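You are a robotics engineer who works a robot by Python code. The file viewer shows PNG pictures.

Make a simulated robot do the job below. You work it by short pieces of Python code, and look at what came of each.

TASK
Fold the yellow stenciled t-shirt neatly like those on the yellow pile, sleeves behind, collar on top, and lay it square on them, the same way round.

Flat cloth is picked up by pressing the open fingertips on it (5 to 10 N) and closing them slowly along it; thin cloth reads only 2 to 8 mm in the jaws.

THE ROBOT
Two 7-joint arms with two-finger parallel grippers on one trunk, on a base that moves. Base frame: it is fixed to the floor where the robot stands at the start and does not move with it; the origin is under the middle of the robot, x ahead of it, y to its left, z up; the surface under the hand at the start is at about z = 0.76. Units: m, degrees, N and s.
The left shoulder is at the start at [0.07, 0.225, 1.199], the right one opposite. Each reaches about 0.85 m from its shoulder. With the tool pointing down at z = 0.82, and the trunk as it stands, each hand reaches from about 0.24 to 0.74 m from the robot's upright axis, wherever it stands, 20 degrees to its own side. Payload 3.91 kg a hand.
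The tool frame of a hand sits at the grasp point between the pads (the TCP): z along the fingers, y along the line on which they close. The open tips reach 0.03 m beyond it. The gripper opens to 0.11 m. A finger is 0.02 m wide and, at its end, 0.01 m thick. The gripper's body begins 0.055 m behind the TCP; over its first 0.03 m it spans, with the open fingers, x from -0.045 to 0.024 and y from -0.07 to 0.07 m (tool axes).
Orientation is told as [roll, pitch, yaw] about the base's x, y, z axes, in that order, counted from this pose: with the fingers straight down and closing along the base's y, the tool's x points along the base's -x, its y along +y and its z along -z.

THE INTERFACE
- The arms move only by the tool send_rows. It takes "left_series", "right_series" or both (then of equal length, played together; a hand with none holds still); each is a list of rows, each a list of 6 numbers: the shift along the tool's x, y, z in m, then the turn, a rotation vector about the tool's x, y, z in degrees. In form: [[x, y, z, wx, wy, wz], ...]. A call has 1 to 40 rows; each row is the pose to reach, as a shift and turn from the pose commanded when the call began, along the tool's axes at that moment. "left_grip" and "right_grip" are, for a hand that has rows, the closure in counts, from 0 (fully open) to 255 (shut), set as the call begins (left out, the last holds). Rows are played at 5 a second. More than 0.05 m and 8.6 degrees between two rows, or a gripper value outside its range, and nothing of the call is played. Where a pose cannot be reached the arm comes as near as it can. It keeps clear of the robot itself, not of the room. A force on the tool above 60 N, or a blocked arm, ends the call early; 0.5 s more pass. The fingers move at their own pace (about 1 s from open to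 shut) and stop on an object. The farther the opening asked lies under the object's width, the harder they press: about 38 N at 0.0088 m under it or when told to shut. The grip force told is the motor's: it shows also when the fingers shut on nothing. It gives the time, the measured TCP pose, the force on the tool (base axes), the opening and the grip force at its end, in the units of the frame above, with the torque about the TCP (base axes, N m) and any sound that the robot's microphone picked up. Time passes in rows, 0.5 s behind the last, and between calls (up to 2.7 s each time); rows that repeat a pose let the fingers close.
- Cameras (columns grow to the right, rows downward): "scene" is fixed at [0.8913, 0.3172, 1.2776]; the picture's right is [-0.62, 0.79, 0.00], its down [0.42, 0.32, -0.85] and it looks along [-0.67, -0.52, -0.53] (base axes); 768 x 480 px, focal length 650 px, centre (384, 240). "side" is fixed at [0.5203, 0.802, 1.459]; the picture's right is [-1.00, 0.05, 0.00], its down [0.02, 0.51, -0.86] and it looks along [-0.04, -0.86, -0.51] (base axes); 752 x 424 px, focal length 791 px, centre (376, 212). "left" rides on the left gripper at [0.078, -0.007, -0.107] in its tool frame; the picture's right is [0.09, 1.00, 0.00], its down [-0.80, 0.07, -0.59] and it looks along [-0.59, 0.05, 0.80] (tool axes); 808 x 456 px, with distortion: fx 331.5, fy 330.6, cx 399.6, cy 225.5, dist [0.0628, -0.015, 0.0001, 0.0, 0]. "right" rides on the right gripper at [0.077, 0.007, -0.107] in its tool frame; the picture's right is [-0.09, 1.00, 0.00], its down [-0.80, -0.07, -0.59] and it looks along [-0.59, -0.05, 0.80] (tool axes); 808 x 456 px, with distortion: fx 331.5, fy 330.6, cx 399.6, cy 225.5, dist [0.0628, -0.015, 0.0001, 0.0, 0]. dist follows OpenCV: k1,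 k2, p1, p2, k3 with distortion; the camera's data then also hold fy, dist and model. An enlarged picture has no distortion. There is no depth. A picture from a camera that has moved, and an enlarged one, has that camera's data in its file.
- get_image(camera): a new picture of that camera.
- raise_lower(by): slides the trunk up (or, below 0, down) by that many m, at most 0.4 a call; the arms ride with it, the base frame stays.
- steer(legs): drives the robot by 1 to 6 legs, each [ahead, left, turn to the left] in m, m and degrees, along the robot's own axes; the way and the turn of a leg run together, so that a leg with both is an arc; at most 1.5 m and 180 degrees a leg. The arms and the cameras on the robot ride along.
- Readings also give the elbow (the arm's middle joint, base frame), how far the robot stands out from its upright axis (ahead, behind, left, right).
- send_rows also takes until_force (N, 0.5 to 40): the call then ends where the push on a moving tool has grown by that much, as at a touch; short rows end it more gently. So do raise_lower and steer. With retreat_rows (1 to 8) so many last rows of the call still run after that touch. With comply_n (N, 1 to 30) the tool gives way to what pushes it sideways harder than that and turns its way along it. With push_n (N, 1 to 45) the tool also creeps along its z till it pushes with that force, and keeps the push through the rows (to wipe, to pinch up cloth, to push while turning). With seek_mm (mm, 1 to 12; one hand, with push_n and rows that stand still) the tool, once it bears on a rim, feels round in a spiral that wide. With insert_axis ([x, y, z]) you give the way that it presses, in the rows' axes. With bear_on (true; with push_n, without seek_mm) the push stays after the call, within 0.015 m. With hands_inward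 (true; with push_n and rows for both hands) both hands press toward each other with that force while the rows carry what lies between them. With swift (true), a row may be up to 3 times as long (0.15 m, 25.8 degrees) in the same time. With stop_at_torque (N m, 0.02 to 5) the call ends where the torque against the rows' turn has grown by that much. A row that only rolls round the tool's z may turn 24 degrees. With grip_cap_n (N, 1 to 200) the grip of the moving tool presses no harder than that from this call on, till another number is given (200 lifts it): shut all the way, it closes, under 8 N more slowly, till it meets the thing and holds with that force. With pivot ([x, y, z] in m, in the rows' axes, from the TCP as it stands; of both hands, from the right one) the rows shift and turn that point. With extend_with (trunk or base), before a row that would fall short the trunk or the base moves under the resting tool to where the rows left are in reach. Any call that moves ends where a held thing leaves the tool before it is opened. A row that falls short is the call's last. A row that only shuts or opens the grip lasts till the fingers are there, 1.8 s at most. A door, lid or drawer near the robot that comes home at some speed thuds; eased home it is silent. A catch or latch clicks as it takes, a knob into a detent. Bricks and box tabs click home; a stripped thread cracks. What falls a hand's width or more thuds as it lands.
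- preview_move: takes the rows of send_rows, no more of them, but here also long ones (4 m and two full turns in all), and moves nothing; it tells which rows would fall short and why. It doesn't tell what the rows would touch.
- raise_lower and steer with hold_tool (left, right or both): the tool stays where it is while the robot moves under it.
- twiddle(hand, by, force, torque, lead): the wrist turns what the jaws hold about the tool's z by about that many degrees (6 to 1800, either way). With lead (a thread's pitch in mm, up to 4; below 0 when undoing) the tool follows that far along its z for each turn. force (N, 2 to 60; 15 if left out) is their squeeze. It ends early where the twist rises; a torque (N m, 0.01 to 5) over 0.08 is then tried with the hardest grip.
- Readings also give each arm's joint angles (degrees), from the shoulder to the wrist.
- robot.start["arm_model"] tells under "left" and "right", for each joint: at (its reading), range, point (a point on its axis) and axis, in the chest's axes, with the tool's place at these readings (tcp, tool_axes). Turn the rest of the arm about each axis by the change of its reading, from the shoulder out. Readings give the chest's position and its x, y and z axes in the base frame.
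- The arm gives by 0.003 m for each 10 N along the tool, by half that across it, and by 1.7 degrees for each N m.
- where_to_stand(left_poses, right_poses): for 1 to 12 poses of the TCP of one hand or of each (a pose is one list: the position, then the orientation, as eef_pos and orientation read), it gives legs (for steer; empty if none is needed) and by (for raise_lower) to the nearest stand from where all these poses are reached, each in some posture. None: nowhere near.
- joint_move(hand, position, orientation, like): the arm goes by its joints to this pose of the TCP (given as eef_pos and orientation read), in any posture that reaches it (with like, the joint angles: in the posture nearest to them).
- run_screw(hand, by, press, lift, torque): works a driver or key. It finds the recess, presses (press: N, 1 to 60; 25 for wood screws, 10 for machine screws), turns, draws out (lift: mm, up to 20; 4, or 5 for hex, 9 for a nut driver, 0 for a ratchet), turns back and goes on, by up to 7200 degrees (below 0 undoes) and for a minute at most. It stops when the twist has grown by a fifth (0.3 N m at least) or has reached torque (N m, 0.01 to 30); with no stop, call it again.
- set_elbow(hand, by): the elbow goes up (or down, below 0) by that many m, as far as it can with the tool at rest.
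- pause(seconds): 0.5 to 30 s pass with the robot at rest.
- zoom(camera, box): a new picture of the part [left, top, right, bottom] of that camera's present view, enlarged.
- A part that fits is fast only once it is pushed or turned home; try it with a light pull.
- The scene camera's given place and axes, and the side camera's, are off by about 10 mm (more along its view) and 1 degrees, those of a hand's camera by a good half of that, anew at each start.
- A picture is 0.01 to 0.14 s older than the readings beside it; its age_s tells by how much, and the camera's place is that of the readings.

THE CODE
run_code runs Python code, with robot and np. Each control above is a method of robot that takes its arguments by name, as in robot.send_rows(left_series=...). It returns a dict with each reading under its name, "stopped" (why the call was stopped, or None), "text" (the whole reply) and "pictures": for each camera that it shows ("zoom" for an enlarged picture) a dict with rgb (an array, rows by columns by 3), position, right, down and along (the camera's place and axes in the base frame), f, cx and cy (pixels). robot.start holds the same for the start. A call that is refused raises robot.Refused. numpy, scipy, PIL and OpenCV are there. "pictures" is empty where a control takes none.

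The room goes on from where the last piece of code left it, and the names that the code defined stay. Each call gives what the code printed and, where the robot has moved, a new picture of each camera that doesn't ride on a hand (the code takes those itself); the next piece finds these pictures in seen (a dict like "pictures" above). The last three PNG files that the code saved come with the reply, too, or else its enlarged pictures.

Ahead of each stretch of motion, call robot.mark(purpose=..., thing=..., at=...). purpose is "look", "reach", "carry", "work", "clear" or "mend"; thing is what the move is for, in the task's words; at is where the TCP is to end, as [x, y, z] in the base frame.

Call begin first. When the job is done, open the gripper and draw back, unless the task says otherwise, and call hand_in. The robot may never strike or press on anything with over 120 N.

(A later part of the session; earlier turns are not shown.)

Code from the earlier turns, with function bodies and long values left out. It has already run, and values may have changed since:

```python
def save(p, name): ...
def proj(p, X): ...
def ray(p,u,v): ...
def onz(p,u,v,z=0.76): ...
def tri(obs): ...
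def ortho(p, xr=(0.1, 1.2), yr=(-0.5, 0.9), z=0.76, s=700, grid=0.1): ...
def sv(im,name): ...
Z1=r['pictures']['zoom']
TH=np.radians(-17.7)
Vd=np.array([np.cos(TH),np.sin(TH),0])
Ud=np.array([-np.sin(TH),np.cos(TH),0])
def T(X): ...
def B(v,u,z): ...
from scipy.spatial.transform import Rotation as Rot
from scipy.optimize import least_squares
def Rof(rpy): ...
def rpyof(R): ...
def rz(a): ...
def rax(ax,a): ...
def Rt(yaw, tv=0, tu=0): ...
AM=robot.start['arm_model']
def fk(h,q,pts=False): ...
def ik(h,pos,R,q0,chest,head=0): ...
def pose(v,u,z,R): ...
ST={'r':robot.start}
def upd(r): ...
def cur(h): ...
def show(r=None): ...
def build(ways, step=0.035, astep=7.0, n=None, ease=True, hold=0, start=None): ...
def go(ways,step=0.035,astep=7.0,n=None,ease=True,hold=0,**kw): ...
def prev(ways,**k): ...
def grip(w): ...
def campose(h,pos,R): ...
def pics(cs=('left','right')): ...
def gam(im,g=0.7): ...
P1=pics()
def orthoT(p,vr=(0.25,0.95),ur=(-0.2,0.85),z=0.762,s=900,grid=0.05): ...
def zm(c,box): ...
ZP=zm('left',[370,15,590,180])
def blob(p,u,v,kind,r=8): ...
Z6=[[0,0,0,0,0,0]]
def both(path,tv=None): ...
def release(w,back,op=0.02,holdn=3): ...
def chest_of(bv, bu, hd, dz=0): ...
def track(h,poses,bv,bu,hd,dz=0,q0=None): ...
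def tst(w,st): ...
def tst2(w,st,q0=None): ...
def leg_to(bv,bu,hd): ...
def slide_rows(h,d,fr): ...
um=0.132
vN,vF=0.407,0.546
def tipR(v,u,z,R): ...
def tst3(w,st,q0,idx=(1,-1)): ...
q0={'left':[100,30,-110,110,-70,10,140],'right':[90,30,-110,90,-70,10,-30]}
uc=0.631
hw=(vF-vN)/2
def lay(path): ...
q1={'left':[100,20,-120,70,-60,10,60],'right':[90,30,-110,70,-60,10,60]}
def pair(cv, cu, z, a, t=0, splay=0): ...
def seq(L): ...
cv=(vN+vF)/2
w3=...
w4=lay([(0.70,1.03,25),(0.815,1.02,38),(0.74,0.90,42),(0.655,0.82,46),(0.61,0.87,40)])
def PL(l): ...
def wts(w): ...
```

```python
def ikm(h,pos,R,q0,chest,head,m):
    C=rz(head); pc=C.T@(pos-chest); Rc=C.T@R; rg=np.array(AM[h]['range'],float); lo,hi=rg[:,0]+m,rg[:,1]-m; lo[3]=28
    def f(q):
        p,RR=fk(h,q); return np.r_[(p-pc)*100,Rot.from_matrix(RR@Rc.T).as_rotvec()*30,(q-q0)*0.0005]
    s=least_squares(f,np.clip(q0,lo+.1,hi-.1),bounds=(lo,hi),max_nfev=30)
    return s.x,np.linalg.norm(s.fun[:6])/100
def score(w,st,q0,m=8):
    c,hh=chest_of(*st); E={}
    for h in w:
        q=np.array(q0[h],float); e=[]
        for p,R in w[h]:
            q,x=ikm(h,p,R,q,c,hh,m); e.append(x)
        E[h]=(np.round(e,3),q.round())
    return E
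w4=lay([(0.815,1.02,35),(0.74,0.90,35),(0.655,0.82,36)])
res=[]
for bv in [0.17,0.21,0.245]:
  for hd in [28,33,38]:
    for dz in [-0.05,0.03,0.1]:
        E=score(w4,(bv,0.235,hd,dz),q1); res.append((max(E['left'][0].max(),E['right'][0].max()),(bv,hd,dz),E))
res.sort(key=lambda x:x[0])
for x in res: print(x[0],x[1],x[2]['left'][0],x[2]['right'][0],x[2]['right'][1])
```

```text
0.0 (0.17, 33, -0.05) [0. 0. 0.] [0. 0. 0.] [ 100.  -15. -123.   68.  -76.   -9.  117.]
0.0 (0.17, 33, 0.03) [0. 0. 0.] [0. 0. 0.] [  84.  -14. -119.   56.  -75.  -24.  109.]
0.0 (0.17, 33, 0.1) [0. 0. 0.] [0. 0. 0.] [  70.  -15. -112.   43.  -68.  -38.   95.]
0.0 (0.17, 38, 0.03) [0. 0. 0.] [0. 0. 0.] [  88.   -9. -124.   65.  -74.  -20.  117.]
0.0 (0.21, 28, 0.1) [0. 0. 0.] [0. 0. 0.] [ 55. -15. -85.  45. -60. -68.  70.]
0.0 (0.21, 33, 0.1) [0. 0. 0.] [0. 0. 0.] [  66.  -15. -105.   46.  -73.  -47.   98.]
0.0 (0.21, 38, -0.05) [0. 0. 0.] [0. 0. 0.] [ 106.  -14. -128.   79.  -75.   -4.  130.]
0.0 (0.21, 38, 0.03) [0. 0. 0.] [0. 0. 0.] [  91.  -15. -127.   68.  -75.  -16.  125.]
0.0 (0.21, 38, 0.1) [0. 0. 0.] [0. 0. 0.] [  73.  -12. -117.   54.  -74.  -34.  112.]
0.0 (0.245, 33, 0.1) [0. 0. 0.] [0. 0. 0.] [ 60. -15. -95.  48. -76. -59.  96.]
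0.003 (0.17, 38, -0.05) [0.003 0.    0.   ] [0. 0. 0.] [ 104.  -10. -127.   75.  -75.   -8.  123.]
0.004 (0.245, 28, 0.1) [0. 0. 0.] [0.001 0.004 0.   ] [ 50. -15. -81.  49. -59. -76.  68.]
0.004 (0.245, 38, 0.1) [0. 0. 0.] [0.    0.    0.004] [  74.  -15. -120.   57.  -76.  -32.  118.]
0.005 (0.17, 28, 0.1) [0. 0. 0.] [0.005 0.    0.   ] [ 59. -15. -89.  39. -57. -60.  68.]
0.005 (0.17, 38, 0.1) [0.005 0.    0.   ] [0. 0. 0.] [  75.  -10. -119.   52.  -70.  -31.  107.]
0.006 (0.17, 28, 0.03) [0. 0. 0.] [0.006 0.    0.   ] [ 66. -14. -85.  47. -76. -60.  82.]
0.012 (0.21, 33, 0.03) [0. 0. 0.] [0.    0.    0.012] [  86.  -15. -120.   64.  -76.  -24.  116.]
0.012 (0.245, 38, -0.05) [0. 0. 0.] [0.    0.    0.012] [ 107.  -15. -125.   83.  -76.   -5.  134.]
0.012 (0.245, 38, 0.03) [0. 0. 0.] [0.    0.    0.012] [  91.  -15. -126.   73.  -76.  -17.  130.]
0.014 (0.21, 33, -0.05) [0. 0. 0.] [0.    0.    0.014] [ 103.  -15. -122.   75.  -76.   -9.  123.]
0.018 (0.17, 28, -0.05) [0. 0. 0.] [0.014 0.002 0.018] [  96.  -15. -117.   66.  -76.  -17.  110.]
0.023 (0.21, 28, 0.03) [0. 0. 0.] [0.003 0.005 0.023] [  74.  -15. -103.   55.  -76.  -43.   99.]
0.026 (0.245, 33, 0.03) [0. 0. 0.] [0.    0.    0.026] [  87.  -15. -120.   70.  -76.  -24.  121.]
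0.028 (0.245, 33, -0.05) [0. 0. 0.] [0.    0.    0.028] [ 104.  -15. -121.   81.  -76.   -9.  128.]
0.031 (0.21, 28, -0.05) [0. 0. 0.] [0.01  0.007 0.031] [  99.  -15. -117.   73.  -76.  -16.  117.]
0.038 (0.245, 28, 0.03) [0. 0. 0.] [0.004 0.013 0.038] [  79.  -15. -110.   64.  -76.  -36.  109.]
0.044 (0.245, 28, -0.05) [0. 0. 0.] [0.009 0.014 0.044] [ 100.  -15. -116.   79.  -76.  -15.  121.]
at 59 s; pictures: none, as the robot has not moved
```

```python
w3=seq([(cv,um,0.763,0),(cv,um+0.02,0.86,0),(cv+0.015,um+0.06,0.96,-5),(cv+0.04,um+0.12,1.02,-25,5)])
res=[]
for bv,bu in [(0.09,0.15),(0.065,0.135),(0.04,0.13)]:
  for hd in [18,23,28]:
    for dz in [0.04,0.1,0.14]:
        E=score(w3,(bv,bu,hd,dz),q0,m=6); res.append((max(E['left'][0].max(),E['right'][0].max()),(bv,bu,hd,dz),E))
res.sort(key=lambda x:x[0])
for x in res: print(x[0],x[1],x[2]['left'][0],x[2]['right'][0],x[2]['left'][1])
```

```text
0.0 (0.09, 0.15, 23, 0.14) [0. 0. 0. 0.] [0. 0. 0. 0.] [ 100.    7. -105.  105.  -78.    3.  140.]
0.0 (0.09, 0.15, 28, 0.1) [0. 0. 0. 0.] [0. 0. 0. 0.] [ 107.    1. -103.  103.  -78.   10.  137.]
0.0 (0.09, 0.15, 28, 0.14) [0. 0. 0. 0.] [0. 0. 0. 0.] [ 100.    1. -104.  101.  -78.    4.  136.]
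0.0 (0.065, 0.135, 18, 0.1) [0. 0. 0. 0.] [0. 0. 0. 0.] [ 107.   14. -106.  107.  -78.   10.  139.]
0.0 (0.065, 0.135, 18, 0.14) [0. 0. 0. 0.] [0. 0. 0. 0.] [ 100.   14. -106.  105.  -78.    3.  137.]
0.0 (0.065, 0.135, 23, 0.1) [0. 0. 0. 0.] [0. 0. 0. 0.] [ 107.    8. -105.  102.  -78.   10.  135.]
0.0 (0.065, 0.135, 23, 0.14) [0. 0. 0. 0.] [0. 0. 0. 0.] [ 101.    7. -106.  101.  -77.    5.  134.]
0.0 (0.065, 0.135, 28, 0.04) [0. 0. 0. 0.] [0. 0. 0. 0.] [ 116.    2. -103.   98.  -78.   21.  132.]
0.0 (0.065, 0.135, 28, 0.1) [0. 0. 0. 0.] [0. 0. 0. 0.] [ 106.    2. -104.   97.  -78.   11.  132.]
0.0 (0.065, 0.135, 28, 0.14) [0. 0. 0. 0.] [0. 0. 0. 0.] [  99.    1. -105.   95.  -78.    4.  130.]
0.0 (0.04, 0.13, 18, 0.1) [0. 0. 0. 0.] [0. 0. 0. 0.] [ 107.   13. -107.  102.  -78.   10.  134.]
0.0 (0.04, 0.13, 18, 0.14) [0. 0. 0. 0.] [0. 0. 0. 0.] [ 100.   13. -106.   99.  -78.    4.  133.]
0.0 (0.04, 0.13, 23, 0.04) [0. 0. 0. 0.] [0. 0. 0. 0.] [ 116.    7. -105.   97.  -78.   21.  131.]
0.0 (0.04, 0.13, 23, 0.1) [0. 0. 0. 0.] [0. 0. 0. 0.] [ 106.    6. -106.   96.  -78.   11.  131.]
0.0 (0.04, 0.13, 23, 0.14) [0. 0. 0. 0.] [0. 0. 0. 0.] [  99.    6. -106.   94.  -78.    5.  129.]
0.0 (0.04, 0.13, 28, 0.1) [0. 0. 0. 0.] [0. 0. 0. 0.] [ 106.   -0. -105.   91.  -78.   12.  127.]
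0.0 (0.04, 0.13, 28, 0.14) [0. 0. 0. 0.] [0. 0. 0. 0.] [  99.   -0. -105.   89.  -78.    6.  126.]
0.003 (0.09, 0.15, 23, 0.1) [0.    0.002 0.003 0.   ] [0. 0. 0. 0.] [ 107.    7. -104.  107.  -78.   10.  141.]
0.003 (0.04, 0.13, 28, 0.04) [0.003 0.    0.    0.   ] [0. 0. 0. 0.] [ 116.    0. -104.   92.  -78.   22.  128.]
0.004 (0.09, 0.15, 18, 0.14) [0.    0.    0.004 0.   ] [0. 0. 0. 0.] [ 101.   13. -106.  110.  -78.    2.  143.]
0.005 (0.04, 0.13, 18, 0.04) [0.    0.005 0.    0.   ] [0. 0. 0. 0.] [ 117.   13. -107.  103.  -78.   20.  135.]
0.009 (0.065, 0.135, 23, 0.04) [0.    0.009 0.    0.   ] [0. 0. 0. 0.] [ 117.    8. -104.  104.  -78.   20.  136.]
0.013 (0.09, 0.15, 28, 0.04) [0.003 0.013 0.001 0.   ] [0. 0. 0. 0.] [ 117.    2. -101.  104.  -78.   20.  138.]
0.014 (0.09, 0.15, 18, 0.1) [0.    0.012 0.014 0.   ] [0. 0. 0. 0.] [ 108.   13. -105.  112.  -78.    9.  144.]
0.02 (0.065, 0.135, 18, 0.04) [0.    0.02  0.007 0.   ] [0. 0. 0. 0.] [ 118.   15. -105.  109.  -78.   20.  139.]
0.024 (0.09, 0.15, 23, 0.04) [0.    0.024 0.013 0.   ] [0. 0. 0. 0.] [ 117.    8. -102.  109.  -78.   20.  141.]
0.035 (0.09, 0.15, 18, 0.04) [0.    0.035 0.025 0.   ] [0. 0. 0. 0.] [ 118.   14. -103.  113.  -78.   20.  145.]
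at 59 s; pictures: none, as the robot has not moved
```

```python
robot.mark(purpose='reach',thing='yellow stenciled t-shirt',at=list(map(float,B(vN,um,0.795))))
r=upd(robot.raise_lower(by=0.10)); show(r)
P15=pics(('left','right'))
lg=leg_to(0.07,0.142,24); print(lg)
r=upd(robot.steer(legs=[lg])); show(r)
x,y,h=r['robot x, y, heading']; print(T([x,y,0]),h-np.degrees(TH))
P16=pics(('left','right','side','scene'))
wh=seq([(cv,um,0.83,0)])
wa={'left':[(B(0.43,0.30,0.90),Rt(-35,-5)),wh['left'][0]],'right':[(B(0.575,0.13,0.90),Rt(150,-5)),wh['right'][0]]}
prev(wa)
full={h:wa[h]+w3[h] for h in wa}; prev(full,step=0.045,astep=8,ease=False)
sv(gam(orthoT(P16['side'],(0.32,0.66),(-0.13,0.30),s=2000,grid=0.02,z=0.77)),'o.png')
sv(gam(P16['right']['rgb']),'r.png');sv(gam(P16['left']['rgb']),'l.png')
```

```text
t 60.7 stopped None base [0.1314, 0.116, -17.4] chest [0.1404, 0.114, 1.3006]
  left vuz [0.5884 0.3147 0.9433] tip [0.578  0.3147 0.9151] rpyT [-20.2   0.1 -89.8] F [0.  0.9 1. ] open 0.02 gf 0.0 q [98.7, 18.0, -128.4, 72.4, -70.8, 34.3, 51.2] elb [0.45 0.45 1.33]
  right vuz [ 0.5887 -0.0605  0.9447] tip [ 0.5784 -0.0604  0.9165] rpyT [19.9 -0.1 90. ] F [-0.5  0.6  0.9] open 0.0194 gf 0.1 q [99.5, 23.9, -129.3, 73.6, -71.9, 32.7, 45.6] elb [ 0.44 -0.18  1.33]
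[-0.021398395854436716, -0.004107532800526202, 23.7]
t 62.7 stopped None base [0.1132, 0.1147, 5.7] chest [0.1187, 0.1157, 1.3005]
  left vuz [0.4599 0.4929 0.9442] tip [0.4504 0.4887 0.916 ] rpyT [-20.2   0.1 -66.1] F [0.1 2.  0.6] open 0.02 gf 0.1 q [98.8, 18.0, -128.3, 72.5, -70.9, 34.4, 51.2] elb [0.28 0.57 1.33]
  right vuz [0.6107 0.1499 0.9458] tip [0.6014 0.1459 0.9176] rpyT [ 19.8  -0.2 113.8] F [-0.6  0.3  0.1] open 0.0194 gf 0.1 q [99.6, 24.2, -129.2, 74.0, -71.9, 32.6, 45.8] elb [ 0.53 -0.02  1.34]
[0.07296869 0.14368681 0.        ] 23.4
13 rows: every row is in reach
22 rows: every row is in reach
at 63 s; pictures: scene, side, o.png, r.png, l.png
```

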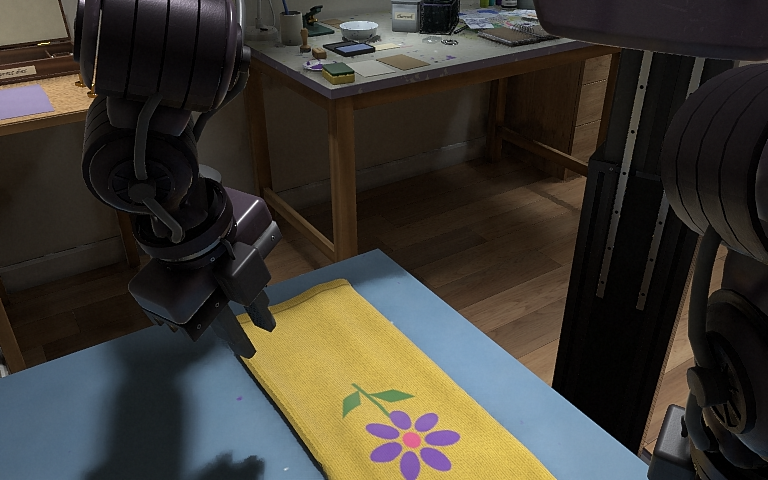

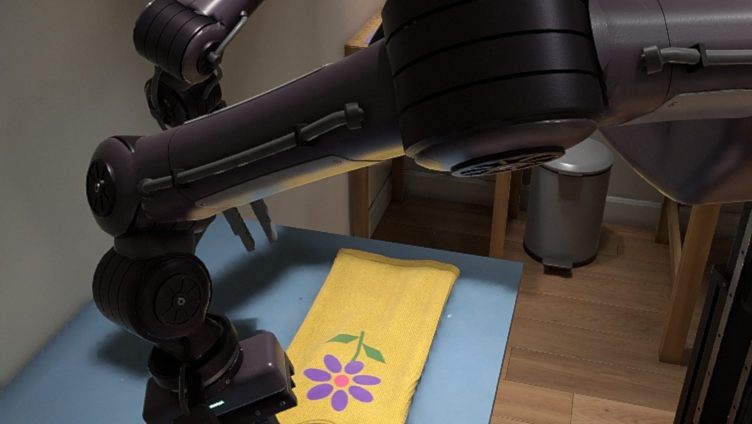

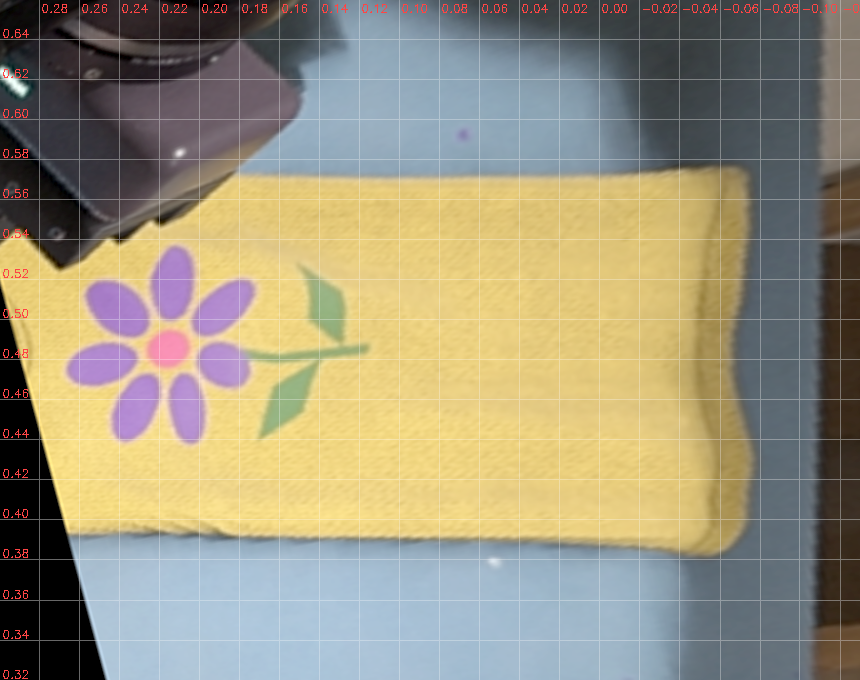

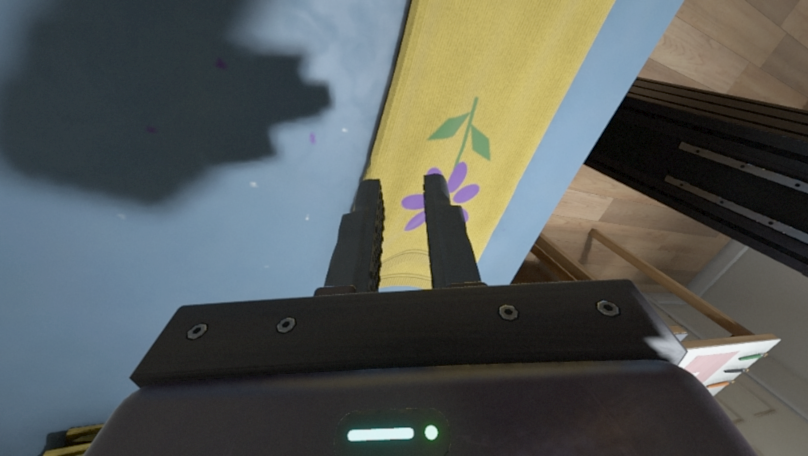

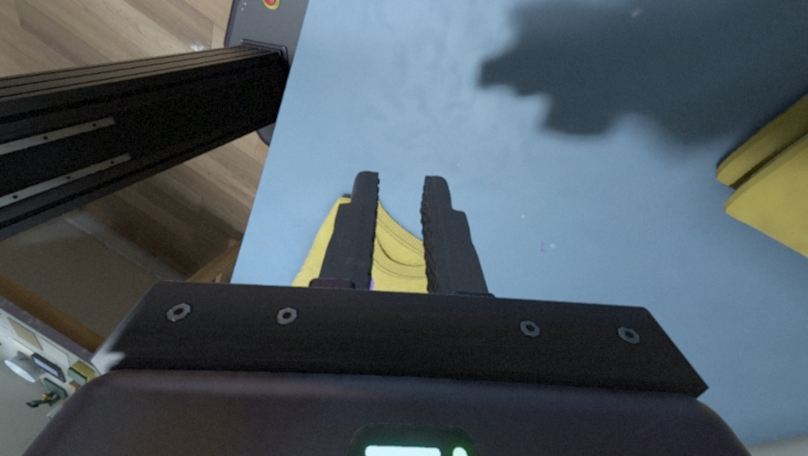

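```python
r=go(wa,hold=1,left_grip=grip(0.075),right_grip=grip(0.075))
P17=pics()
sv(gam(P17['left']['rgb']),'l.png'); sv(gam(P17['right']['rgb']),'r.png')
sv(np.vstack([gam(orthoT(P17['right'],(0.44,0.62),(-0.13,0.42),s=1700,grid=0.02,z=0.77)),gam(orthoT(P17['left'],(0.33,0.51),(-0.13,0.42),s=1700,grid=0.02,z=0.77))]),'o.png')
```

```text
rows 14
t 66.7 stopped None base [0.1132, 0.1147, 5.7] chest [0.1176, 0.1132, 1.2992]
  left vuz [0.4077 0.1319 0.8597] tip [0.4078 0.1319 0.8297] rpyT [ 0.1 -0.1 -0.1] F [ 0.8 -0.4 -0.2] open 0.0754 gf 0.0 q [74.3, -16.2, -110.2, 79.0, -71.8, -12.3, 162.2] elb [0.33 0.39 1.22]
  right vuz [0.546  0.132  0.8599] tip [0.5461 0.132  0.8299] rpyT [  0.    0.2 179.7] F [-0.8  0.1 -1.4] open 0.0748 gf 0.0 q [88.6, 40.8, -122.7, 101.2, -57.1, -7.7, -7.4] elb [ 0.52 -0.11  1.28]
at 67 s; pictures: scene, side, l.png, r.png, o.png
```

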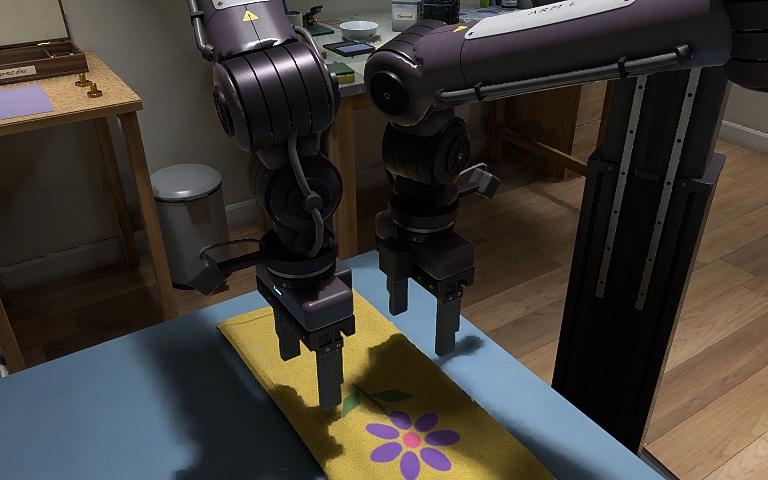

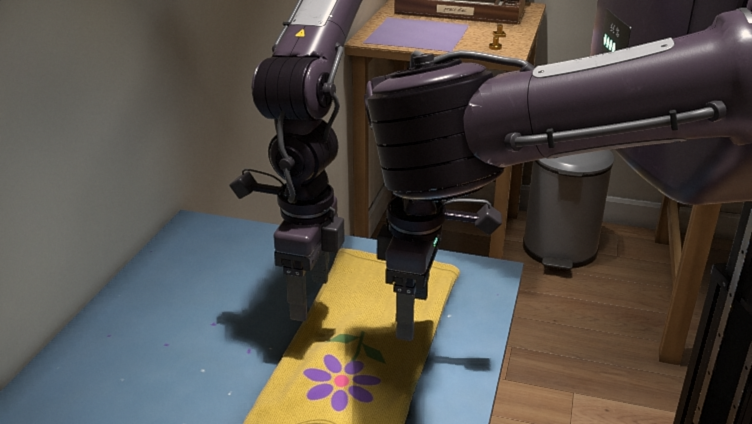

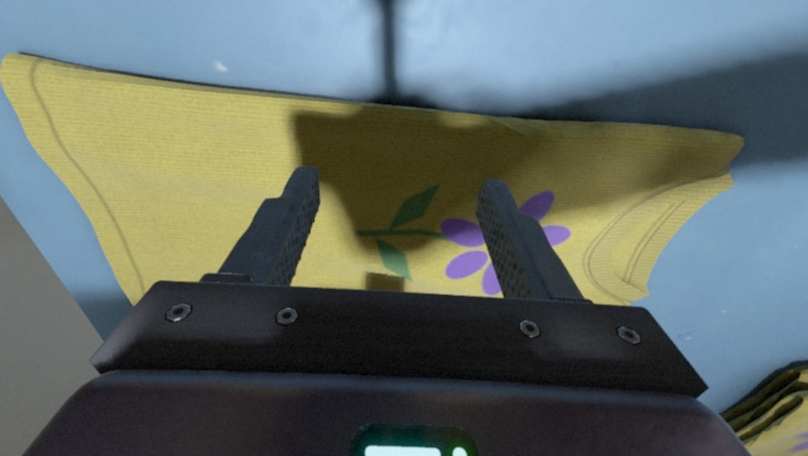

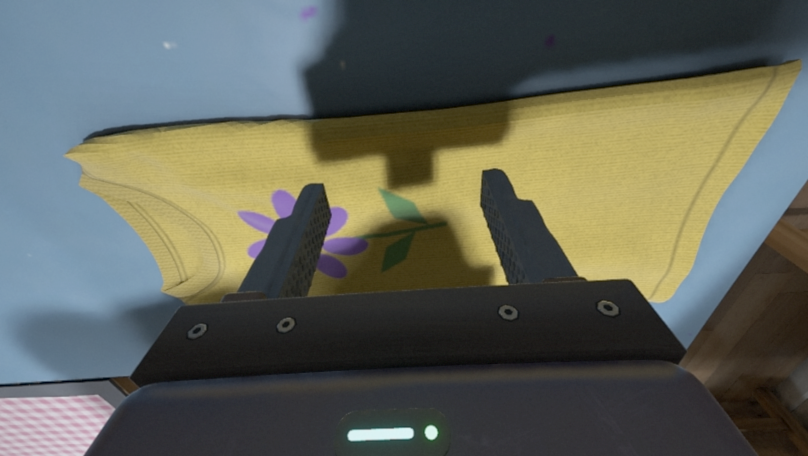

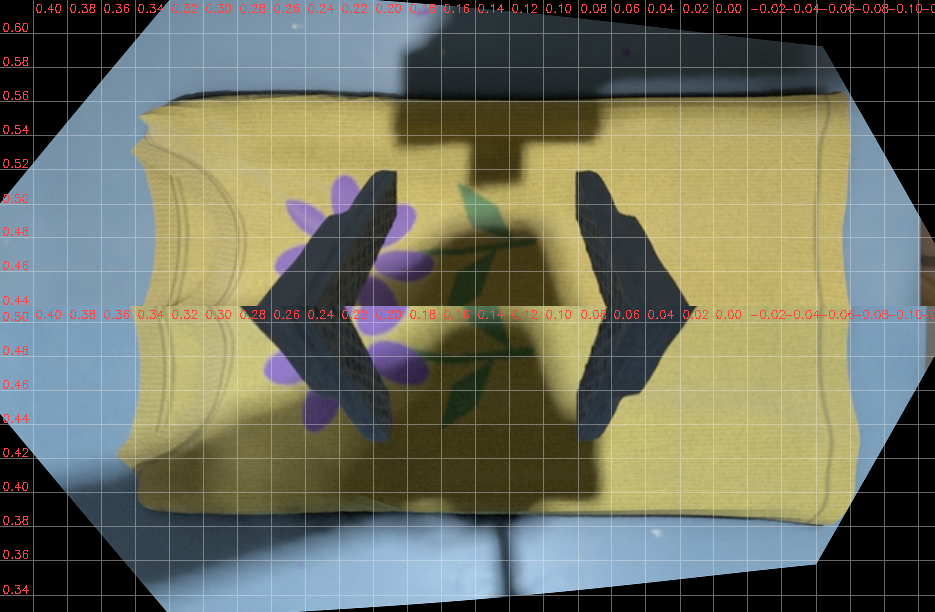

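```python
cv=0.475; hw=0.068
r=go(seq([(cv,um,0.768,0)]),n=5)
r=upd(robot.send_rows(left_series=Z6*6,right_series=Z6*6,push_n=8)); show(r)
Pa=pics()
robot.mark(purpose='work',thing='yellow stenciled t-shirt',at=list(map(float,B(cv-hw,um,0.794))))
if min(r['left_force'][2],r['right_force'][2])>5:
    r=upd(robot.send_rows(left_series=Z6*5,right_series=Z6*5,push_n=8,left_grip=255,right_grip=255,grip_cap_n=7.5)); show(r)
P18=pics()
sv(gam(P18['left']['rgb']),'l.png'); sv(gam(P18['right']['rgb']),'r.png')
```

```text
rows 5
t 68.1 stopped None base [0.1132, 0.1147, 5.7] chest [0.1173, 0.1132, 1.3002]
  left vuz [0.4074 0.1313 0.7983] tip [0.4074 0.1314 0.7683] rpyT [ 0.2 -0.1 -0.1] F [0.5 0.3 1.8] open 0.0754 gf 0.1 q [63.4, -16.6, -111.5, 68.3, -68.2, -19.2, 152.3] elb [0.32 0.38 1.17]
  right vuz [0.5432 0.1318 0.7984] tip [0.5432 0.1318 0.7684] rpyT [   0.     0.  -179.9] F [-0.4  0.2  2. ] open 0.0745 gf 0.0 q [80.5, 36.6, -124.5, 92.6, -50.1, -9.5, -11.3] elb [ 0.52 -0.09  1.25]
t 69.5 stopped None base [0.1132, 0.1147, 5.7] chest [0.1161, 0.1139, 1.3004]
  left vuz [0.4073 0.1317 0.7944] tip [0.4075 0.1317 0.7644] rpyT [ 0.1 -0.2 -0.1] F [0.5 1.  7.6] open 0.0754 gf 0.0 q [63.0, -16.7, -111.8, 67.5, -67.6, -19.1, 151.6] elb [0.31 0.38 1.17]
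  right vuz [0.543  0.132  0.7943] tip [0.543  0.132  0.7643] rpyT [ 0.000e+00  1.000e-01 -1.799e+02] F [-0.2 -0.1  7.6] open 0.0745 gf 0.0 q [79.9, 36.3, -124.6, 91.8, -49.6, -9.5, -11.7] elb [ 0.52 -0.09  1.25]
t 75.5 stopped None base [0.1132, 0.1146, 5.7] chest [0.1162, 0.1136, 1.3001]
  left vuz [0.4072 0.1313 0.7944] tip [0.4073 0.1311 0.7644] rpyT [-0.4 -0.1 -0. ] F [0.3 0.4 7.4] open 0.0104 gf 5.6 q [62.8, -16.1, -111.3, 67.9, -67.3, -19.3, 151.3] elb [0.31 0.39 1.16]
  right vuz [0.5433 0.132  0.7942] tip [0.5431 0.132  0.7642] rpyT [ 1.000e-01 -4.000e-01 -1.799e+02] F [-0.3 -2.1  8.4] open 0.0099 gf 6.2 q [79.8, 36.2, -124.3, 91.4, -49.9, -8.9, -11.9] elb [ 0.52 -0.08  1.25]
at 76 s; pictures: scene, side, l.png, r.png
```

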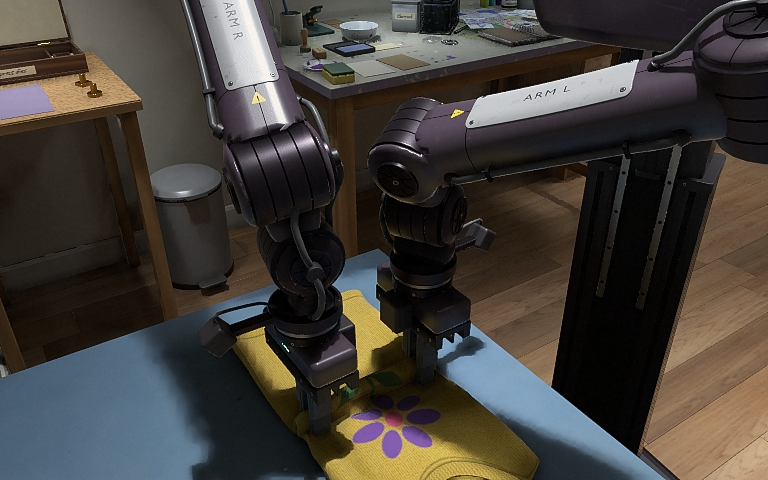

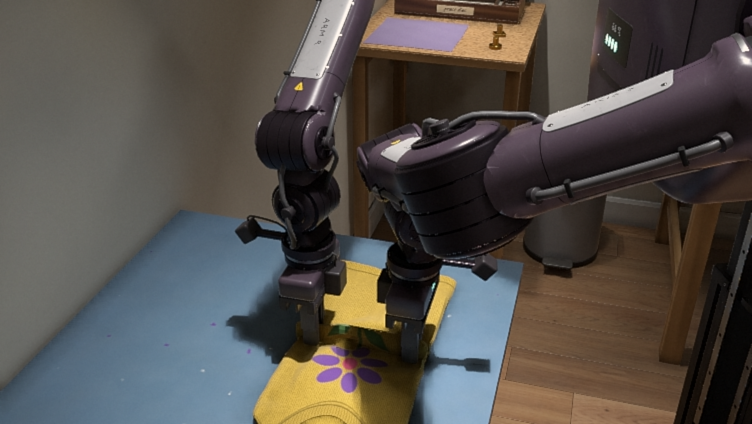

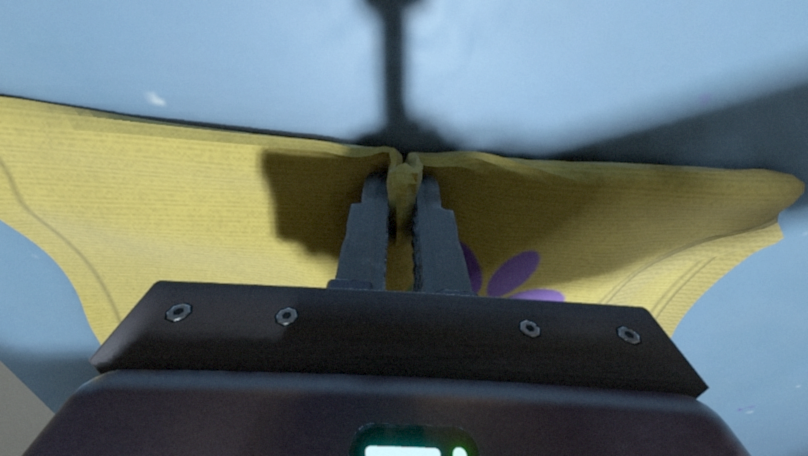

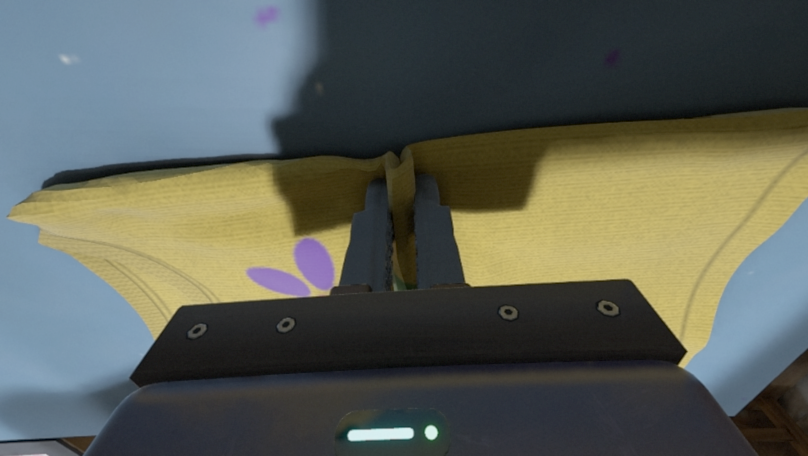

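```python
Za=zm('left',[330,120,480,250]); Zb=zm('right',[330,120,480,250])
sv(np.hstack([gam(Za['rgb'],0.5)[:,130:680],gam(Zb['rgb'],0.5)[:,130:680]]),'z1.png')
w=seq([(cv,um+0.003,0.79,0),(cv,um+0.025,0.87,0),(cv+0.005,um+0.055,0.95,-1),(cv+0.012,um+0.07,0.99,-6)])
rows=build(w,step=0.015); pv=robot.preview_move(**rows)['text']; print(pv)
if 'every row' in pv:
    robot.mark(purpose='work',thing='yellow stenciled t-shirt',at=list(map(float,w['left'][-1][0])))
    r=go(w,step=0.015,grip_cap_n=25,left_grip=255,right_grip=255)
    P19=pics()
    sv(gam(P19['left']['rgb']),'l.png'); sv(gam(P19['right']['rgb']),'r.png')
```

```text
every row is in reach
rows 19
t 79.8 stopped None base [0.1132, 0.1147, 5.7] chest [0.1178, 0.1142, 1.3005]
  left vuz [0.4202 0.2089 1.0179] tip [0.42   0.2091 0.9879] rpyT [ 0.2  0.3 -5.9] F [ 0.7  0.8 -1.3] open 0.0081 gf 26.0 q [103.3, -2.2, -104.5, 102.4, -72.9, 9.7, 164.7] elb [0.33 0.47 1.36]
  right vuz [0.5534 0.1949 1.0172] tip [0.5535 0.195  0.9872] rpyT [-2.000e-01  1.000e-01  1.743e+02] F [-0.6 -0.3 -1.2] open 0.0067 gf 29.3 q [107.3, 35.2, -115.2, 106.1, -71.5, 9.0, 8.8] elb [ 0.52 -0.08  1.37]
at 80 s; pictures: scene, side, z1.png, l.png, r.png
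```

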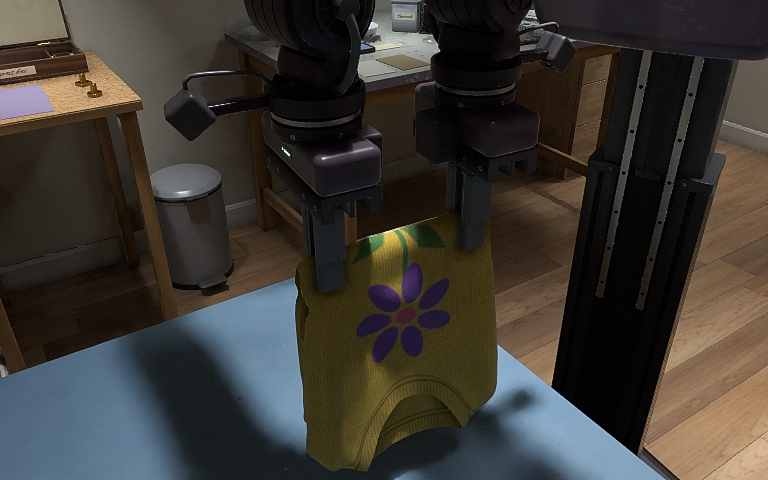

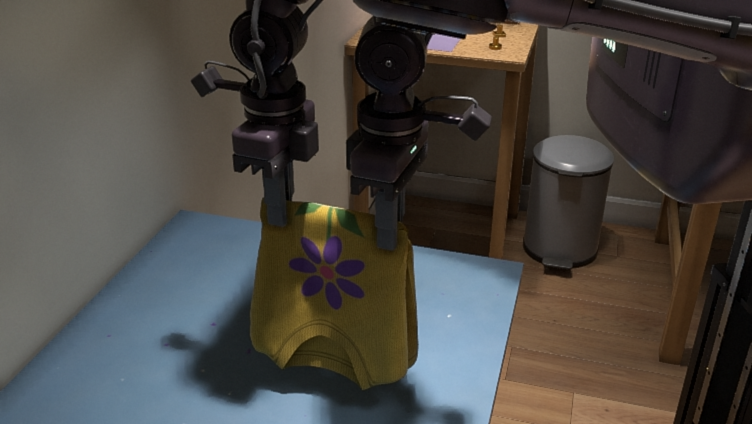

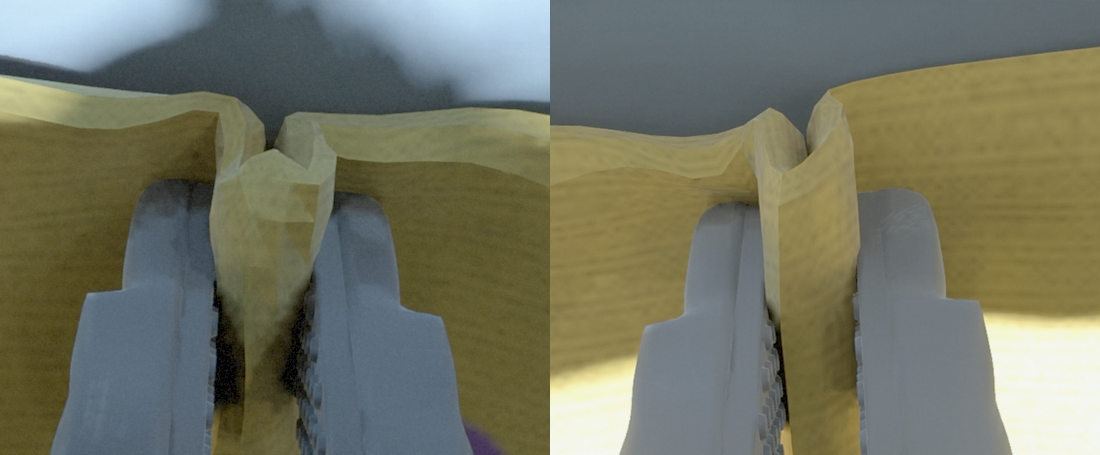

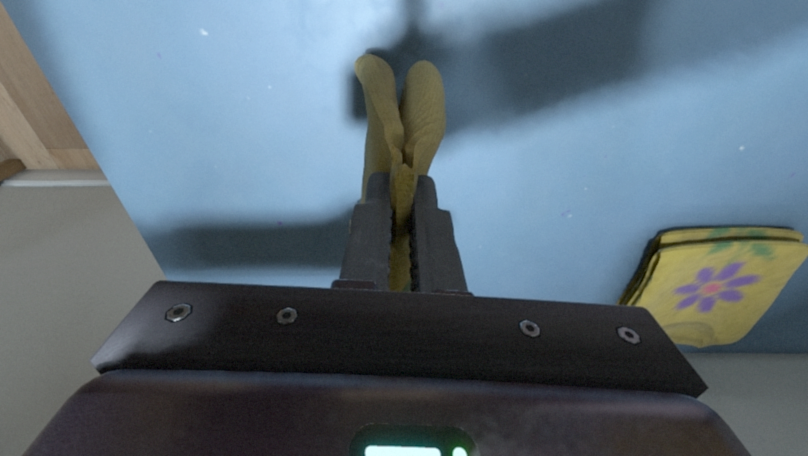

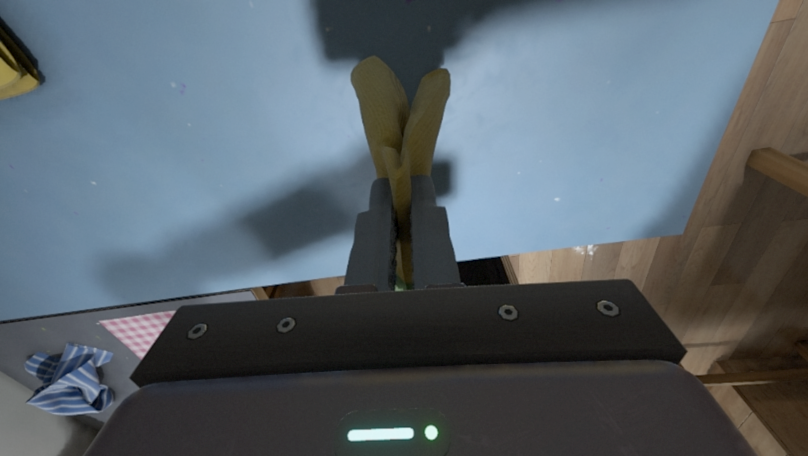

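```python
S1,S2=seen['scene'],seen['side']
Za=zm('scene',[250,190,560,480]); sv(gam(Za['rgb'],0.55),'z1.png')
Zb=zm('side',[200,180,480,410]); sv(gam(Zb['rgb'],0.55),'z2.png')
for n,a,b in [('neck far',(367,471),(281,368)),('neck near',(463,429),(363,390)),('flower',(405,314),(327,272)),('L tip',(472,249),(385,249)),('R tip',(331,291),(277,224))]:
    X,res=tri([(S1,*a),(S2,*b)]); print(n,T(X).round(3),res)
for c,qs in [('left',[(357,62),(372,55),(390,68),(408,72),(424,61),(444,85)]),('right',[(351,72),(372,57),(400,85),(420,80),(444,69),(450,80)])]:
    print(c,[T(onz(P19[c],*q,0.815)).round(3)[:2].tolist() for q in qs])
lg=leg_to(0.19,0.23,36); print(lg)
robot.mark(purpose='carry',thing='yellow stenciled t-shirt',at=list(map(float,B(0.64,0.70,0.845))))
r=upd(robot.steer(legs=[lg])); show(r)
x,y,h=r['robot x, y, heading']; print(T([x,y,0]),h-np.degrees(TH))
P20=pics(); sv(gam(P20['left']['rgb']),'l.png')
```

```text
neck far [0.551 0.251 0.804] [0.0014 0.0014]
neck near [0.446 0.257 0.799] [0.0022 0.0022]
flower [0.495 0.227 0.939] [0.0017 0.0017]
L tip [0.428 0.229 0.982] [0.003 0.003]
R tip [0.558 0.214 0.984] [0.0036 0.0036]
left [[0.397, 0.174], [0.392, 0.187], [0.402, 0.202], [0.405, 0.217], [0.397, 0.231], [0.416, 0.249]]
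right [[0.574, 0.235], [0.582, 0.214], [0.556, 0.195], [0.557, 0.178], [0.562, 0.156], [0.552, 0.152]]
[0.14471312927190133, 0.017024459221502527, 12.600000000000001]
t 82.7 stopped None base [0.2504, 0.1627, 18.6] chest [0.2611, 0.1674, 1.3005]
  left vuz [0.5156 0.3745 1.0166] tip [0.5153 0.3745 0.9866] rpyT [0.1 0.4 6.7] F [ 2.2  0.8 -0.9] open 0.0081 gf 26.2 q [103.2, -2.4, -104.4, 102.7, -72.9, 9.5, 165.0] elb [0.37 0.6  1.36]
  right vuz [0.6486 0.3905 1.0165] tip [0.6486 0.3905 0.9865] rpyT [   0.     0.  -173.1] F [ 1.   0.3 -1.3] open 0.0067 gf 29.2 q [107.4, 35.6, -115.1, 106.8, -71.6, 8.8, 9.3] elb [0.67 0.11 1.37]
[0.18908026 0.2311279  0.        ] 36.3
at 83 s; pictures: scene, side, z1.png, z2.png, l.png
```

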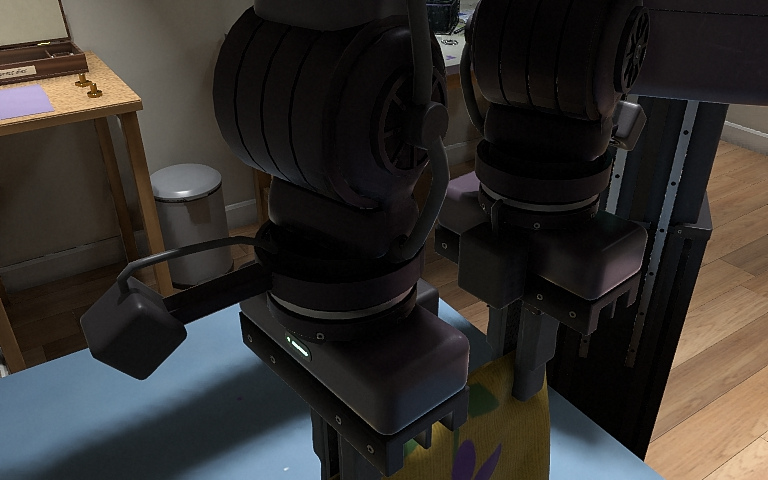

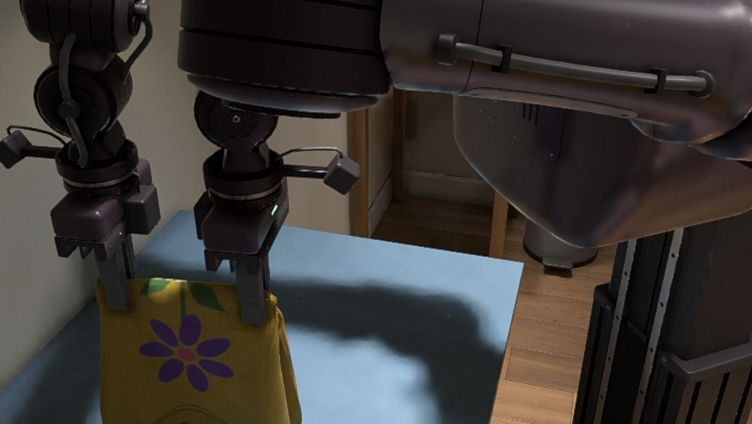

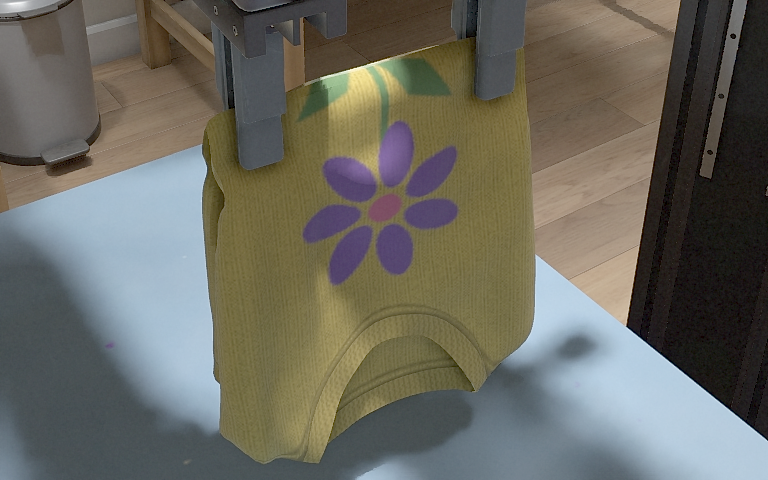

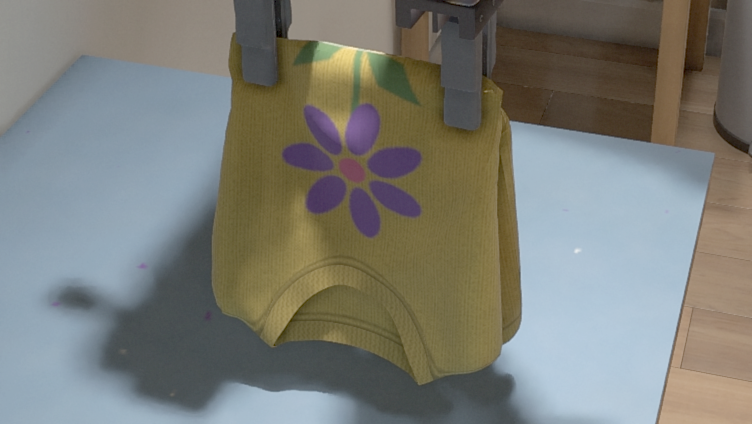

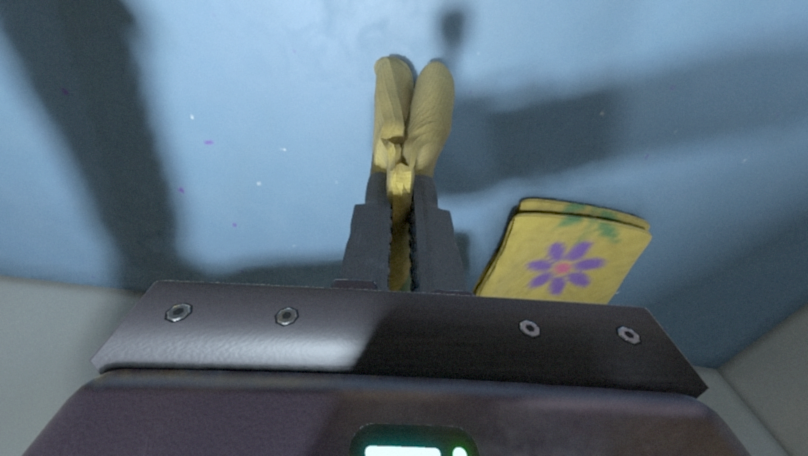

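```python
P21=pics()
Za=zm('left',[330,40,480,240]); Zb=zm('right',[330,40,480,240])
sv(np.hstack([gam(Za['rgb'],0.55)[:,180:630],gam(Zb['rgb'],0.55)[:,180:630]]),'z1.png')
ZQ=zm('left',[465,185,670,315]); sv(gam(ZQ['rgb']),'z2.png')
sv(np.hstack([gam(orthoT(p,(0.58,0.90),(0.50,0.76),z=0.798,s=1500,grid=0.02)) for p in [ZP,P19['left'],ZQ]]),'o.png')
f1=blob(P19['left'],713,289,'p',6); f2=blob(P21['left'],562,268,'p',6); f3=blob(P1['left'],479,105,'p',6)
X,res=tri([(P19['left'],*f1),(P21['left'],*f2),(P1['left'],*f3),(Z1,680,238)]); print(T(X).round(4),res)
```

```text
[0.6952 0.6301 0.7992] [0.0016 0.0006 0.0023 0.0008]
at 87 s; pictures: z1.png, z2.png, o.png
```

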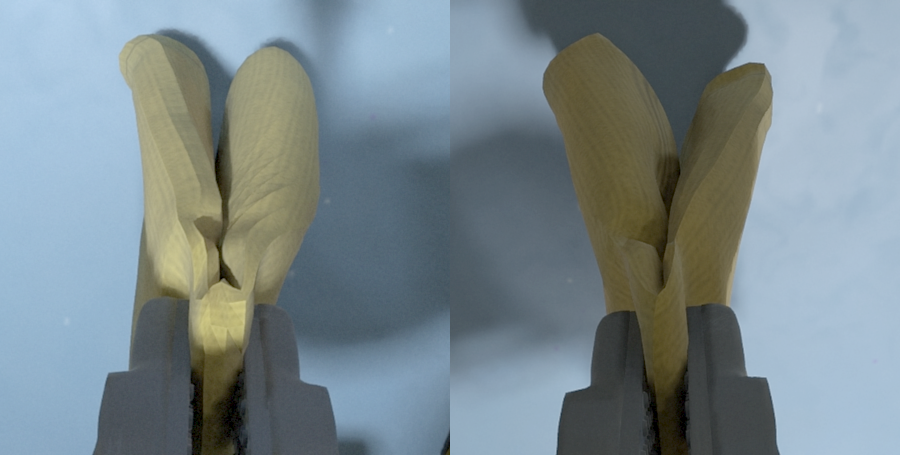

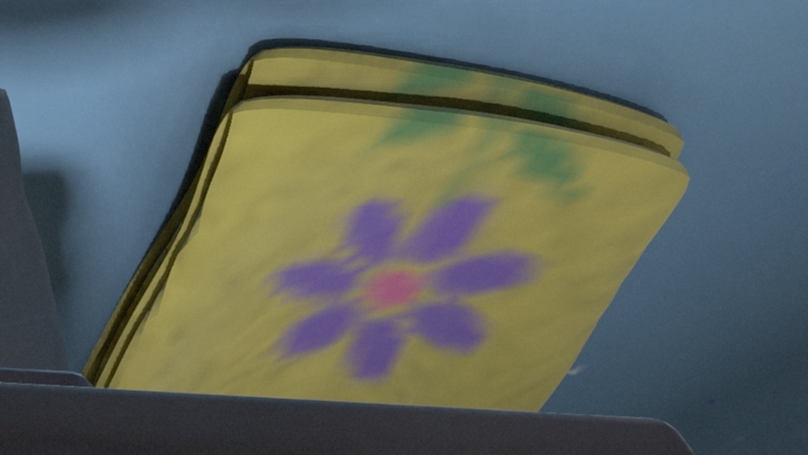

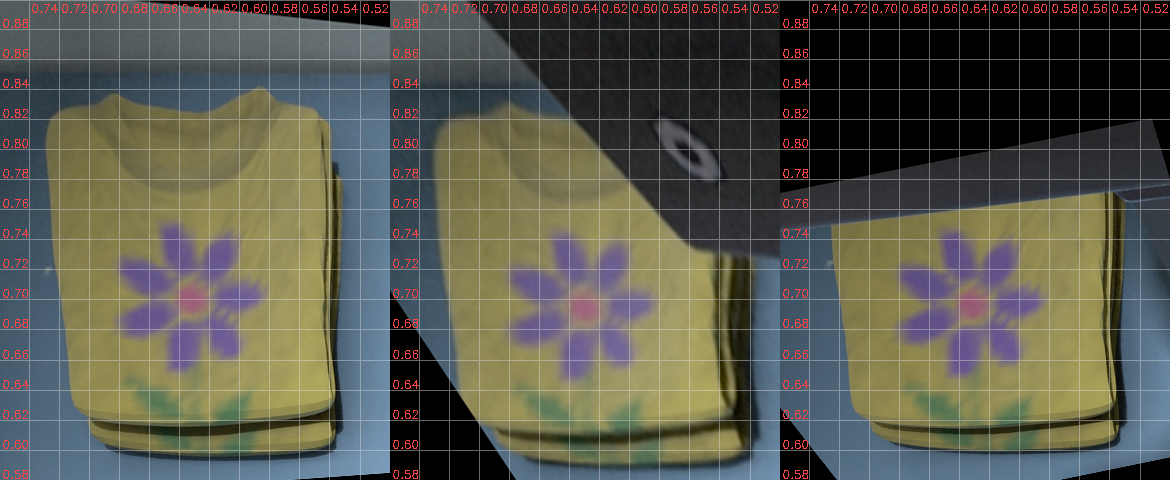

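```python
hw=0.0675
AP=2.0
def onpile(s,z,t):  # s: along the pile's axis from its middle
    return (0.725+s*np.cos(np.radians(AP)),0.631+s*np.sin(np.radians(AP)),z,-90+AP,t)
w=seq([(0.605,0.43,1.012,-18,5),(0.645,0.54,1.022,-55,18),onpile(-0.02,1.02,36)])
w2=seq([(0.605,0.43,1.012,-18,5),(0.645,0.54,1.022,-55,18),onpile(-0.02,1.02,36),onpile(0.08,1.0,38),onpile(0.01,0.9,40),onpile(-0.07,0.82,42)])
prev(w2,step=0.04,astep=8,ease=False)
rows=build(w,step=0.022,astep=5.5); pv=robot.preview_move(**rows)['text']; print(len(rows['left_series']),pv)
print([round(float(np.linalg.norm((a[0]+0.03*a[1][:,2])-(b[0]+0.03*b[1][:,2]))),4) for a,b in zip(ST['abs']['left'],ST['abs']['right'])])
```

```text
23 rows: every row is in reach
22 every row is in reach
[0.1341, 0.1339, 0.1338, 0.1338, 0.1342, 0.1351, 0.136, 0.1363, 0.1362, 0.1359, 0.1355, 0.1352, 0.135, 0.1349, 0.1349, 0.1349, 0.1349, 0.1349, 0.1349, 0.1349, 0.135, 0.135]
at 90 s; pictures: scene, side
```

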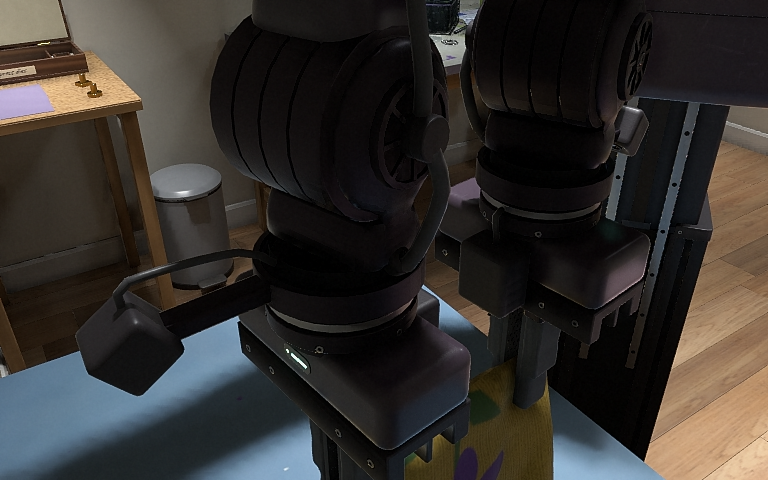

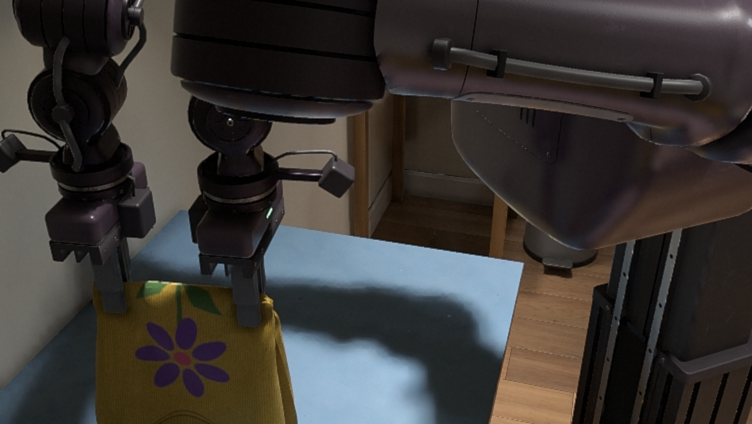

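```python
r=robot.get_image(camera='left'); print([k for k in r if k!='pictures'][:8]); 
if 'left_eef_pos' in r: upd(r); show(r)
robot.mark(purpose='carry',thing='yellow stenciled t-shirt',at=list(map(float,pair(*onpile(-0.07,0.82,42))['left'][0])))
r=go(w,step=0.022,astep=5.5)
P22=pics()
sv(gam(P22['left']['rgb']),'l.png'); sv(gam(P22['right']['rgb']),'r.png')
```

```text
['stopped', 'text', 'taken']
rows 22
t 98.0 stopped None base [0.2504, 0.1628, 18.6] chest [0.2573, 0.1666, 1.3006]
  left vuz [0.6833 0.6966 1.0457] tip [0.701  0.6972 1.0215] rpyT [ 36.2   0.  -88.1] F [ 1.  -0.4 -2.6] open 0.0078 gf 25.3 q [106.5, 26.3, -124.6, 81.4, -31.4, 3.4, 26.7] elb [0.26 0.71 1.37]
  right vuz [0.6894 0.56   1.0454] tip [0.7071 0.5607 1.0212] rpyT [-36.3  -0.2  92.1] F [-0.2 -0.4 -1. ] open 0.0067 gf 29.0 q [106.0, -3.6, -119.4, 74.7, -78.2, -10.8, 112.3] elb [0.59 0.29 1.37]
at 98 s; pictures: scene, side, l.png, r.png
```

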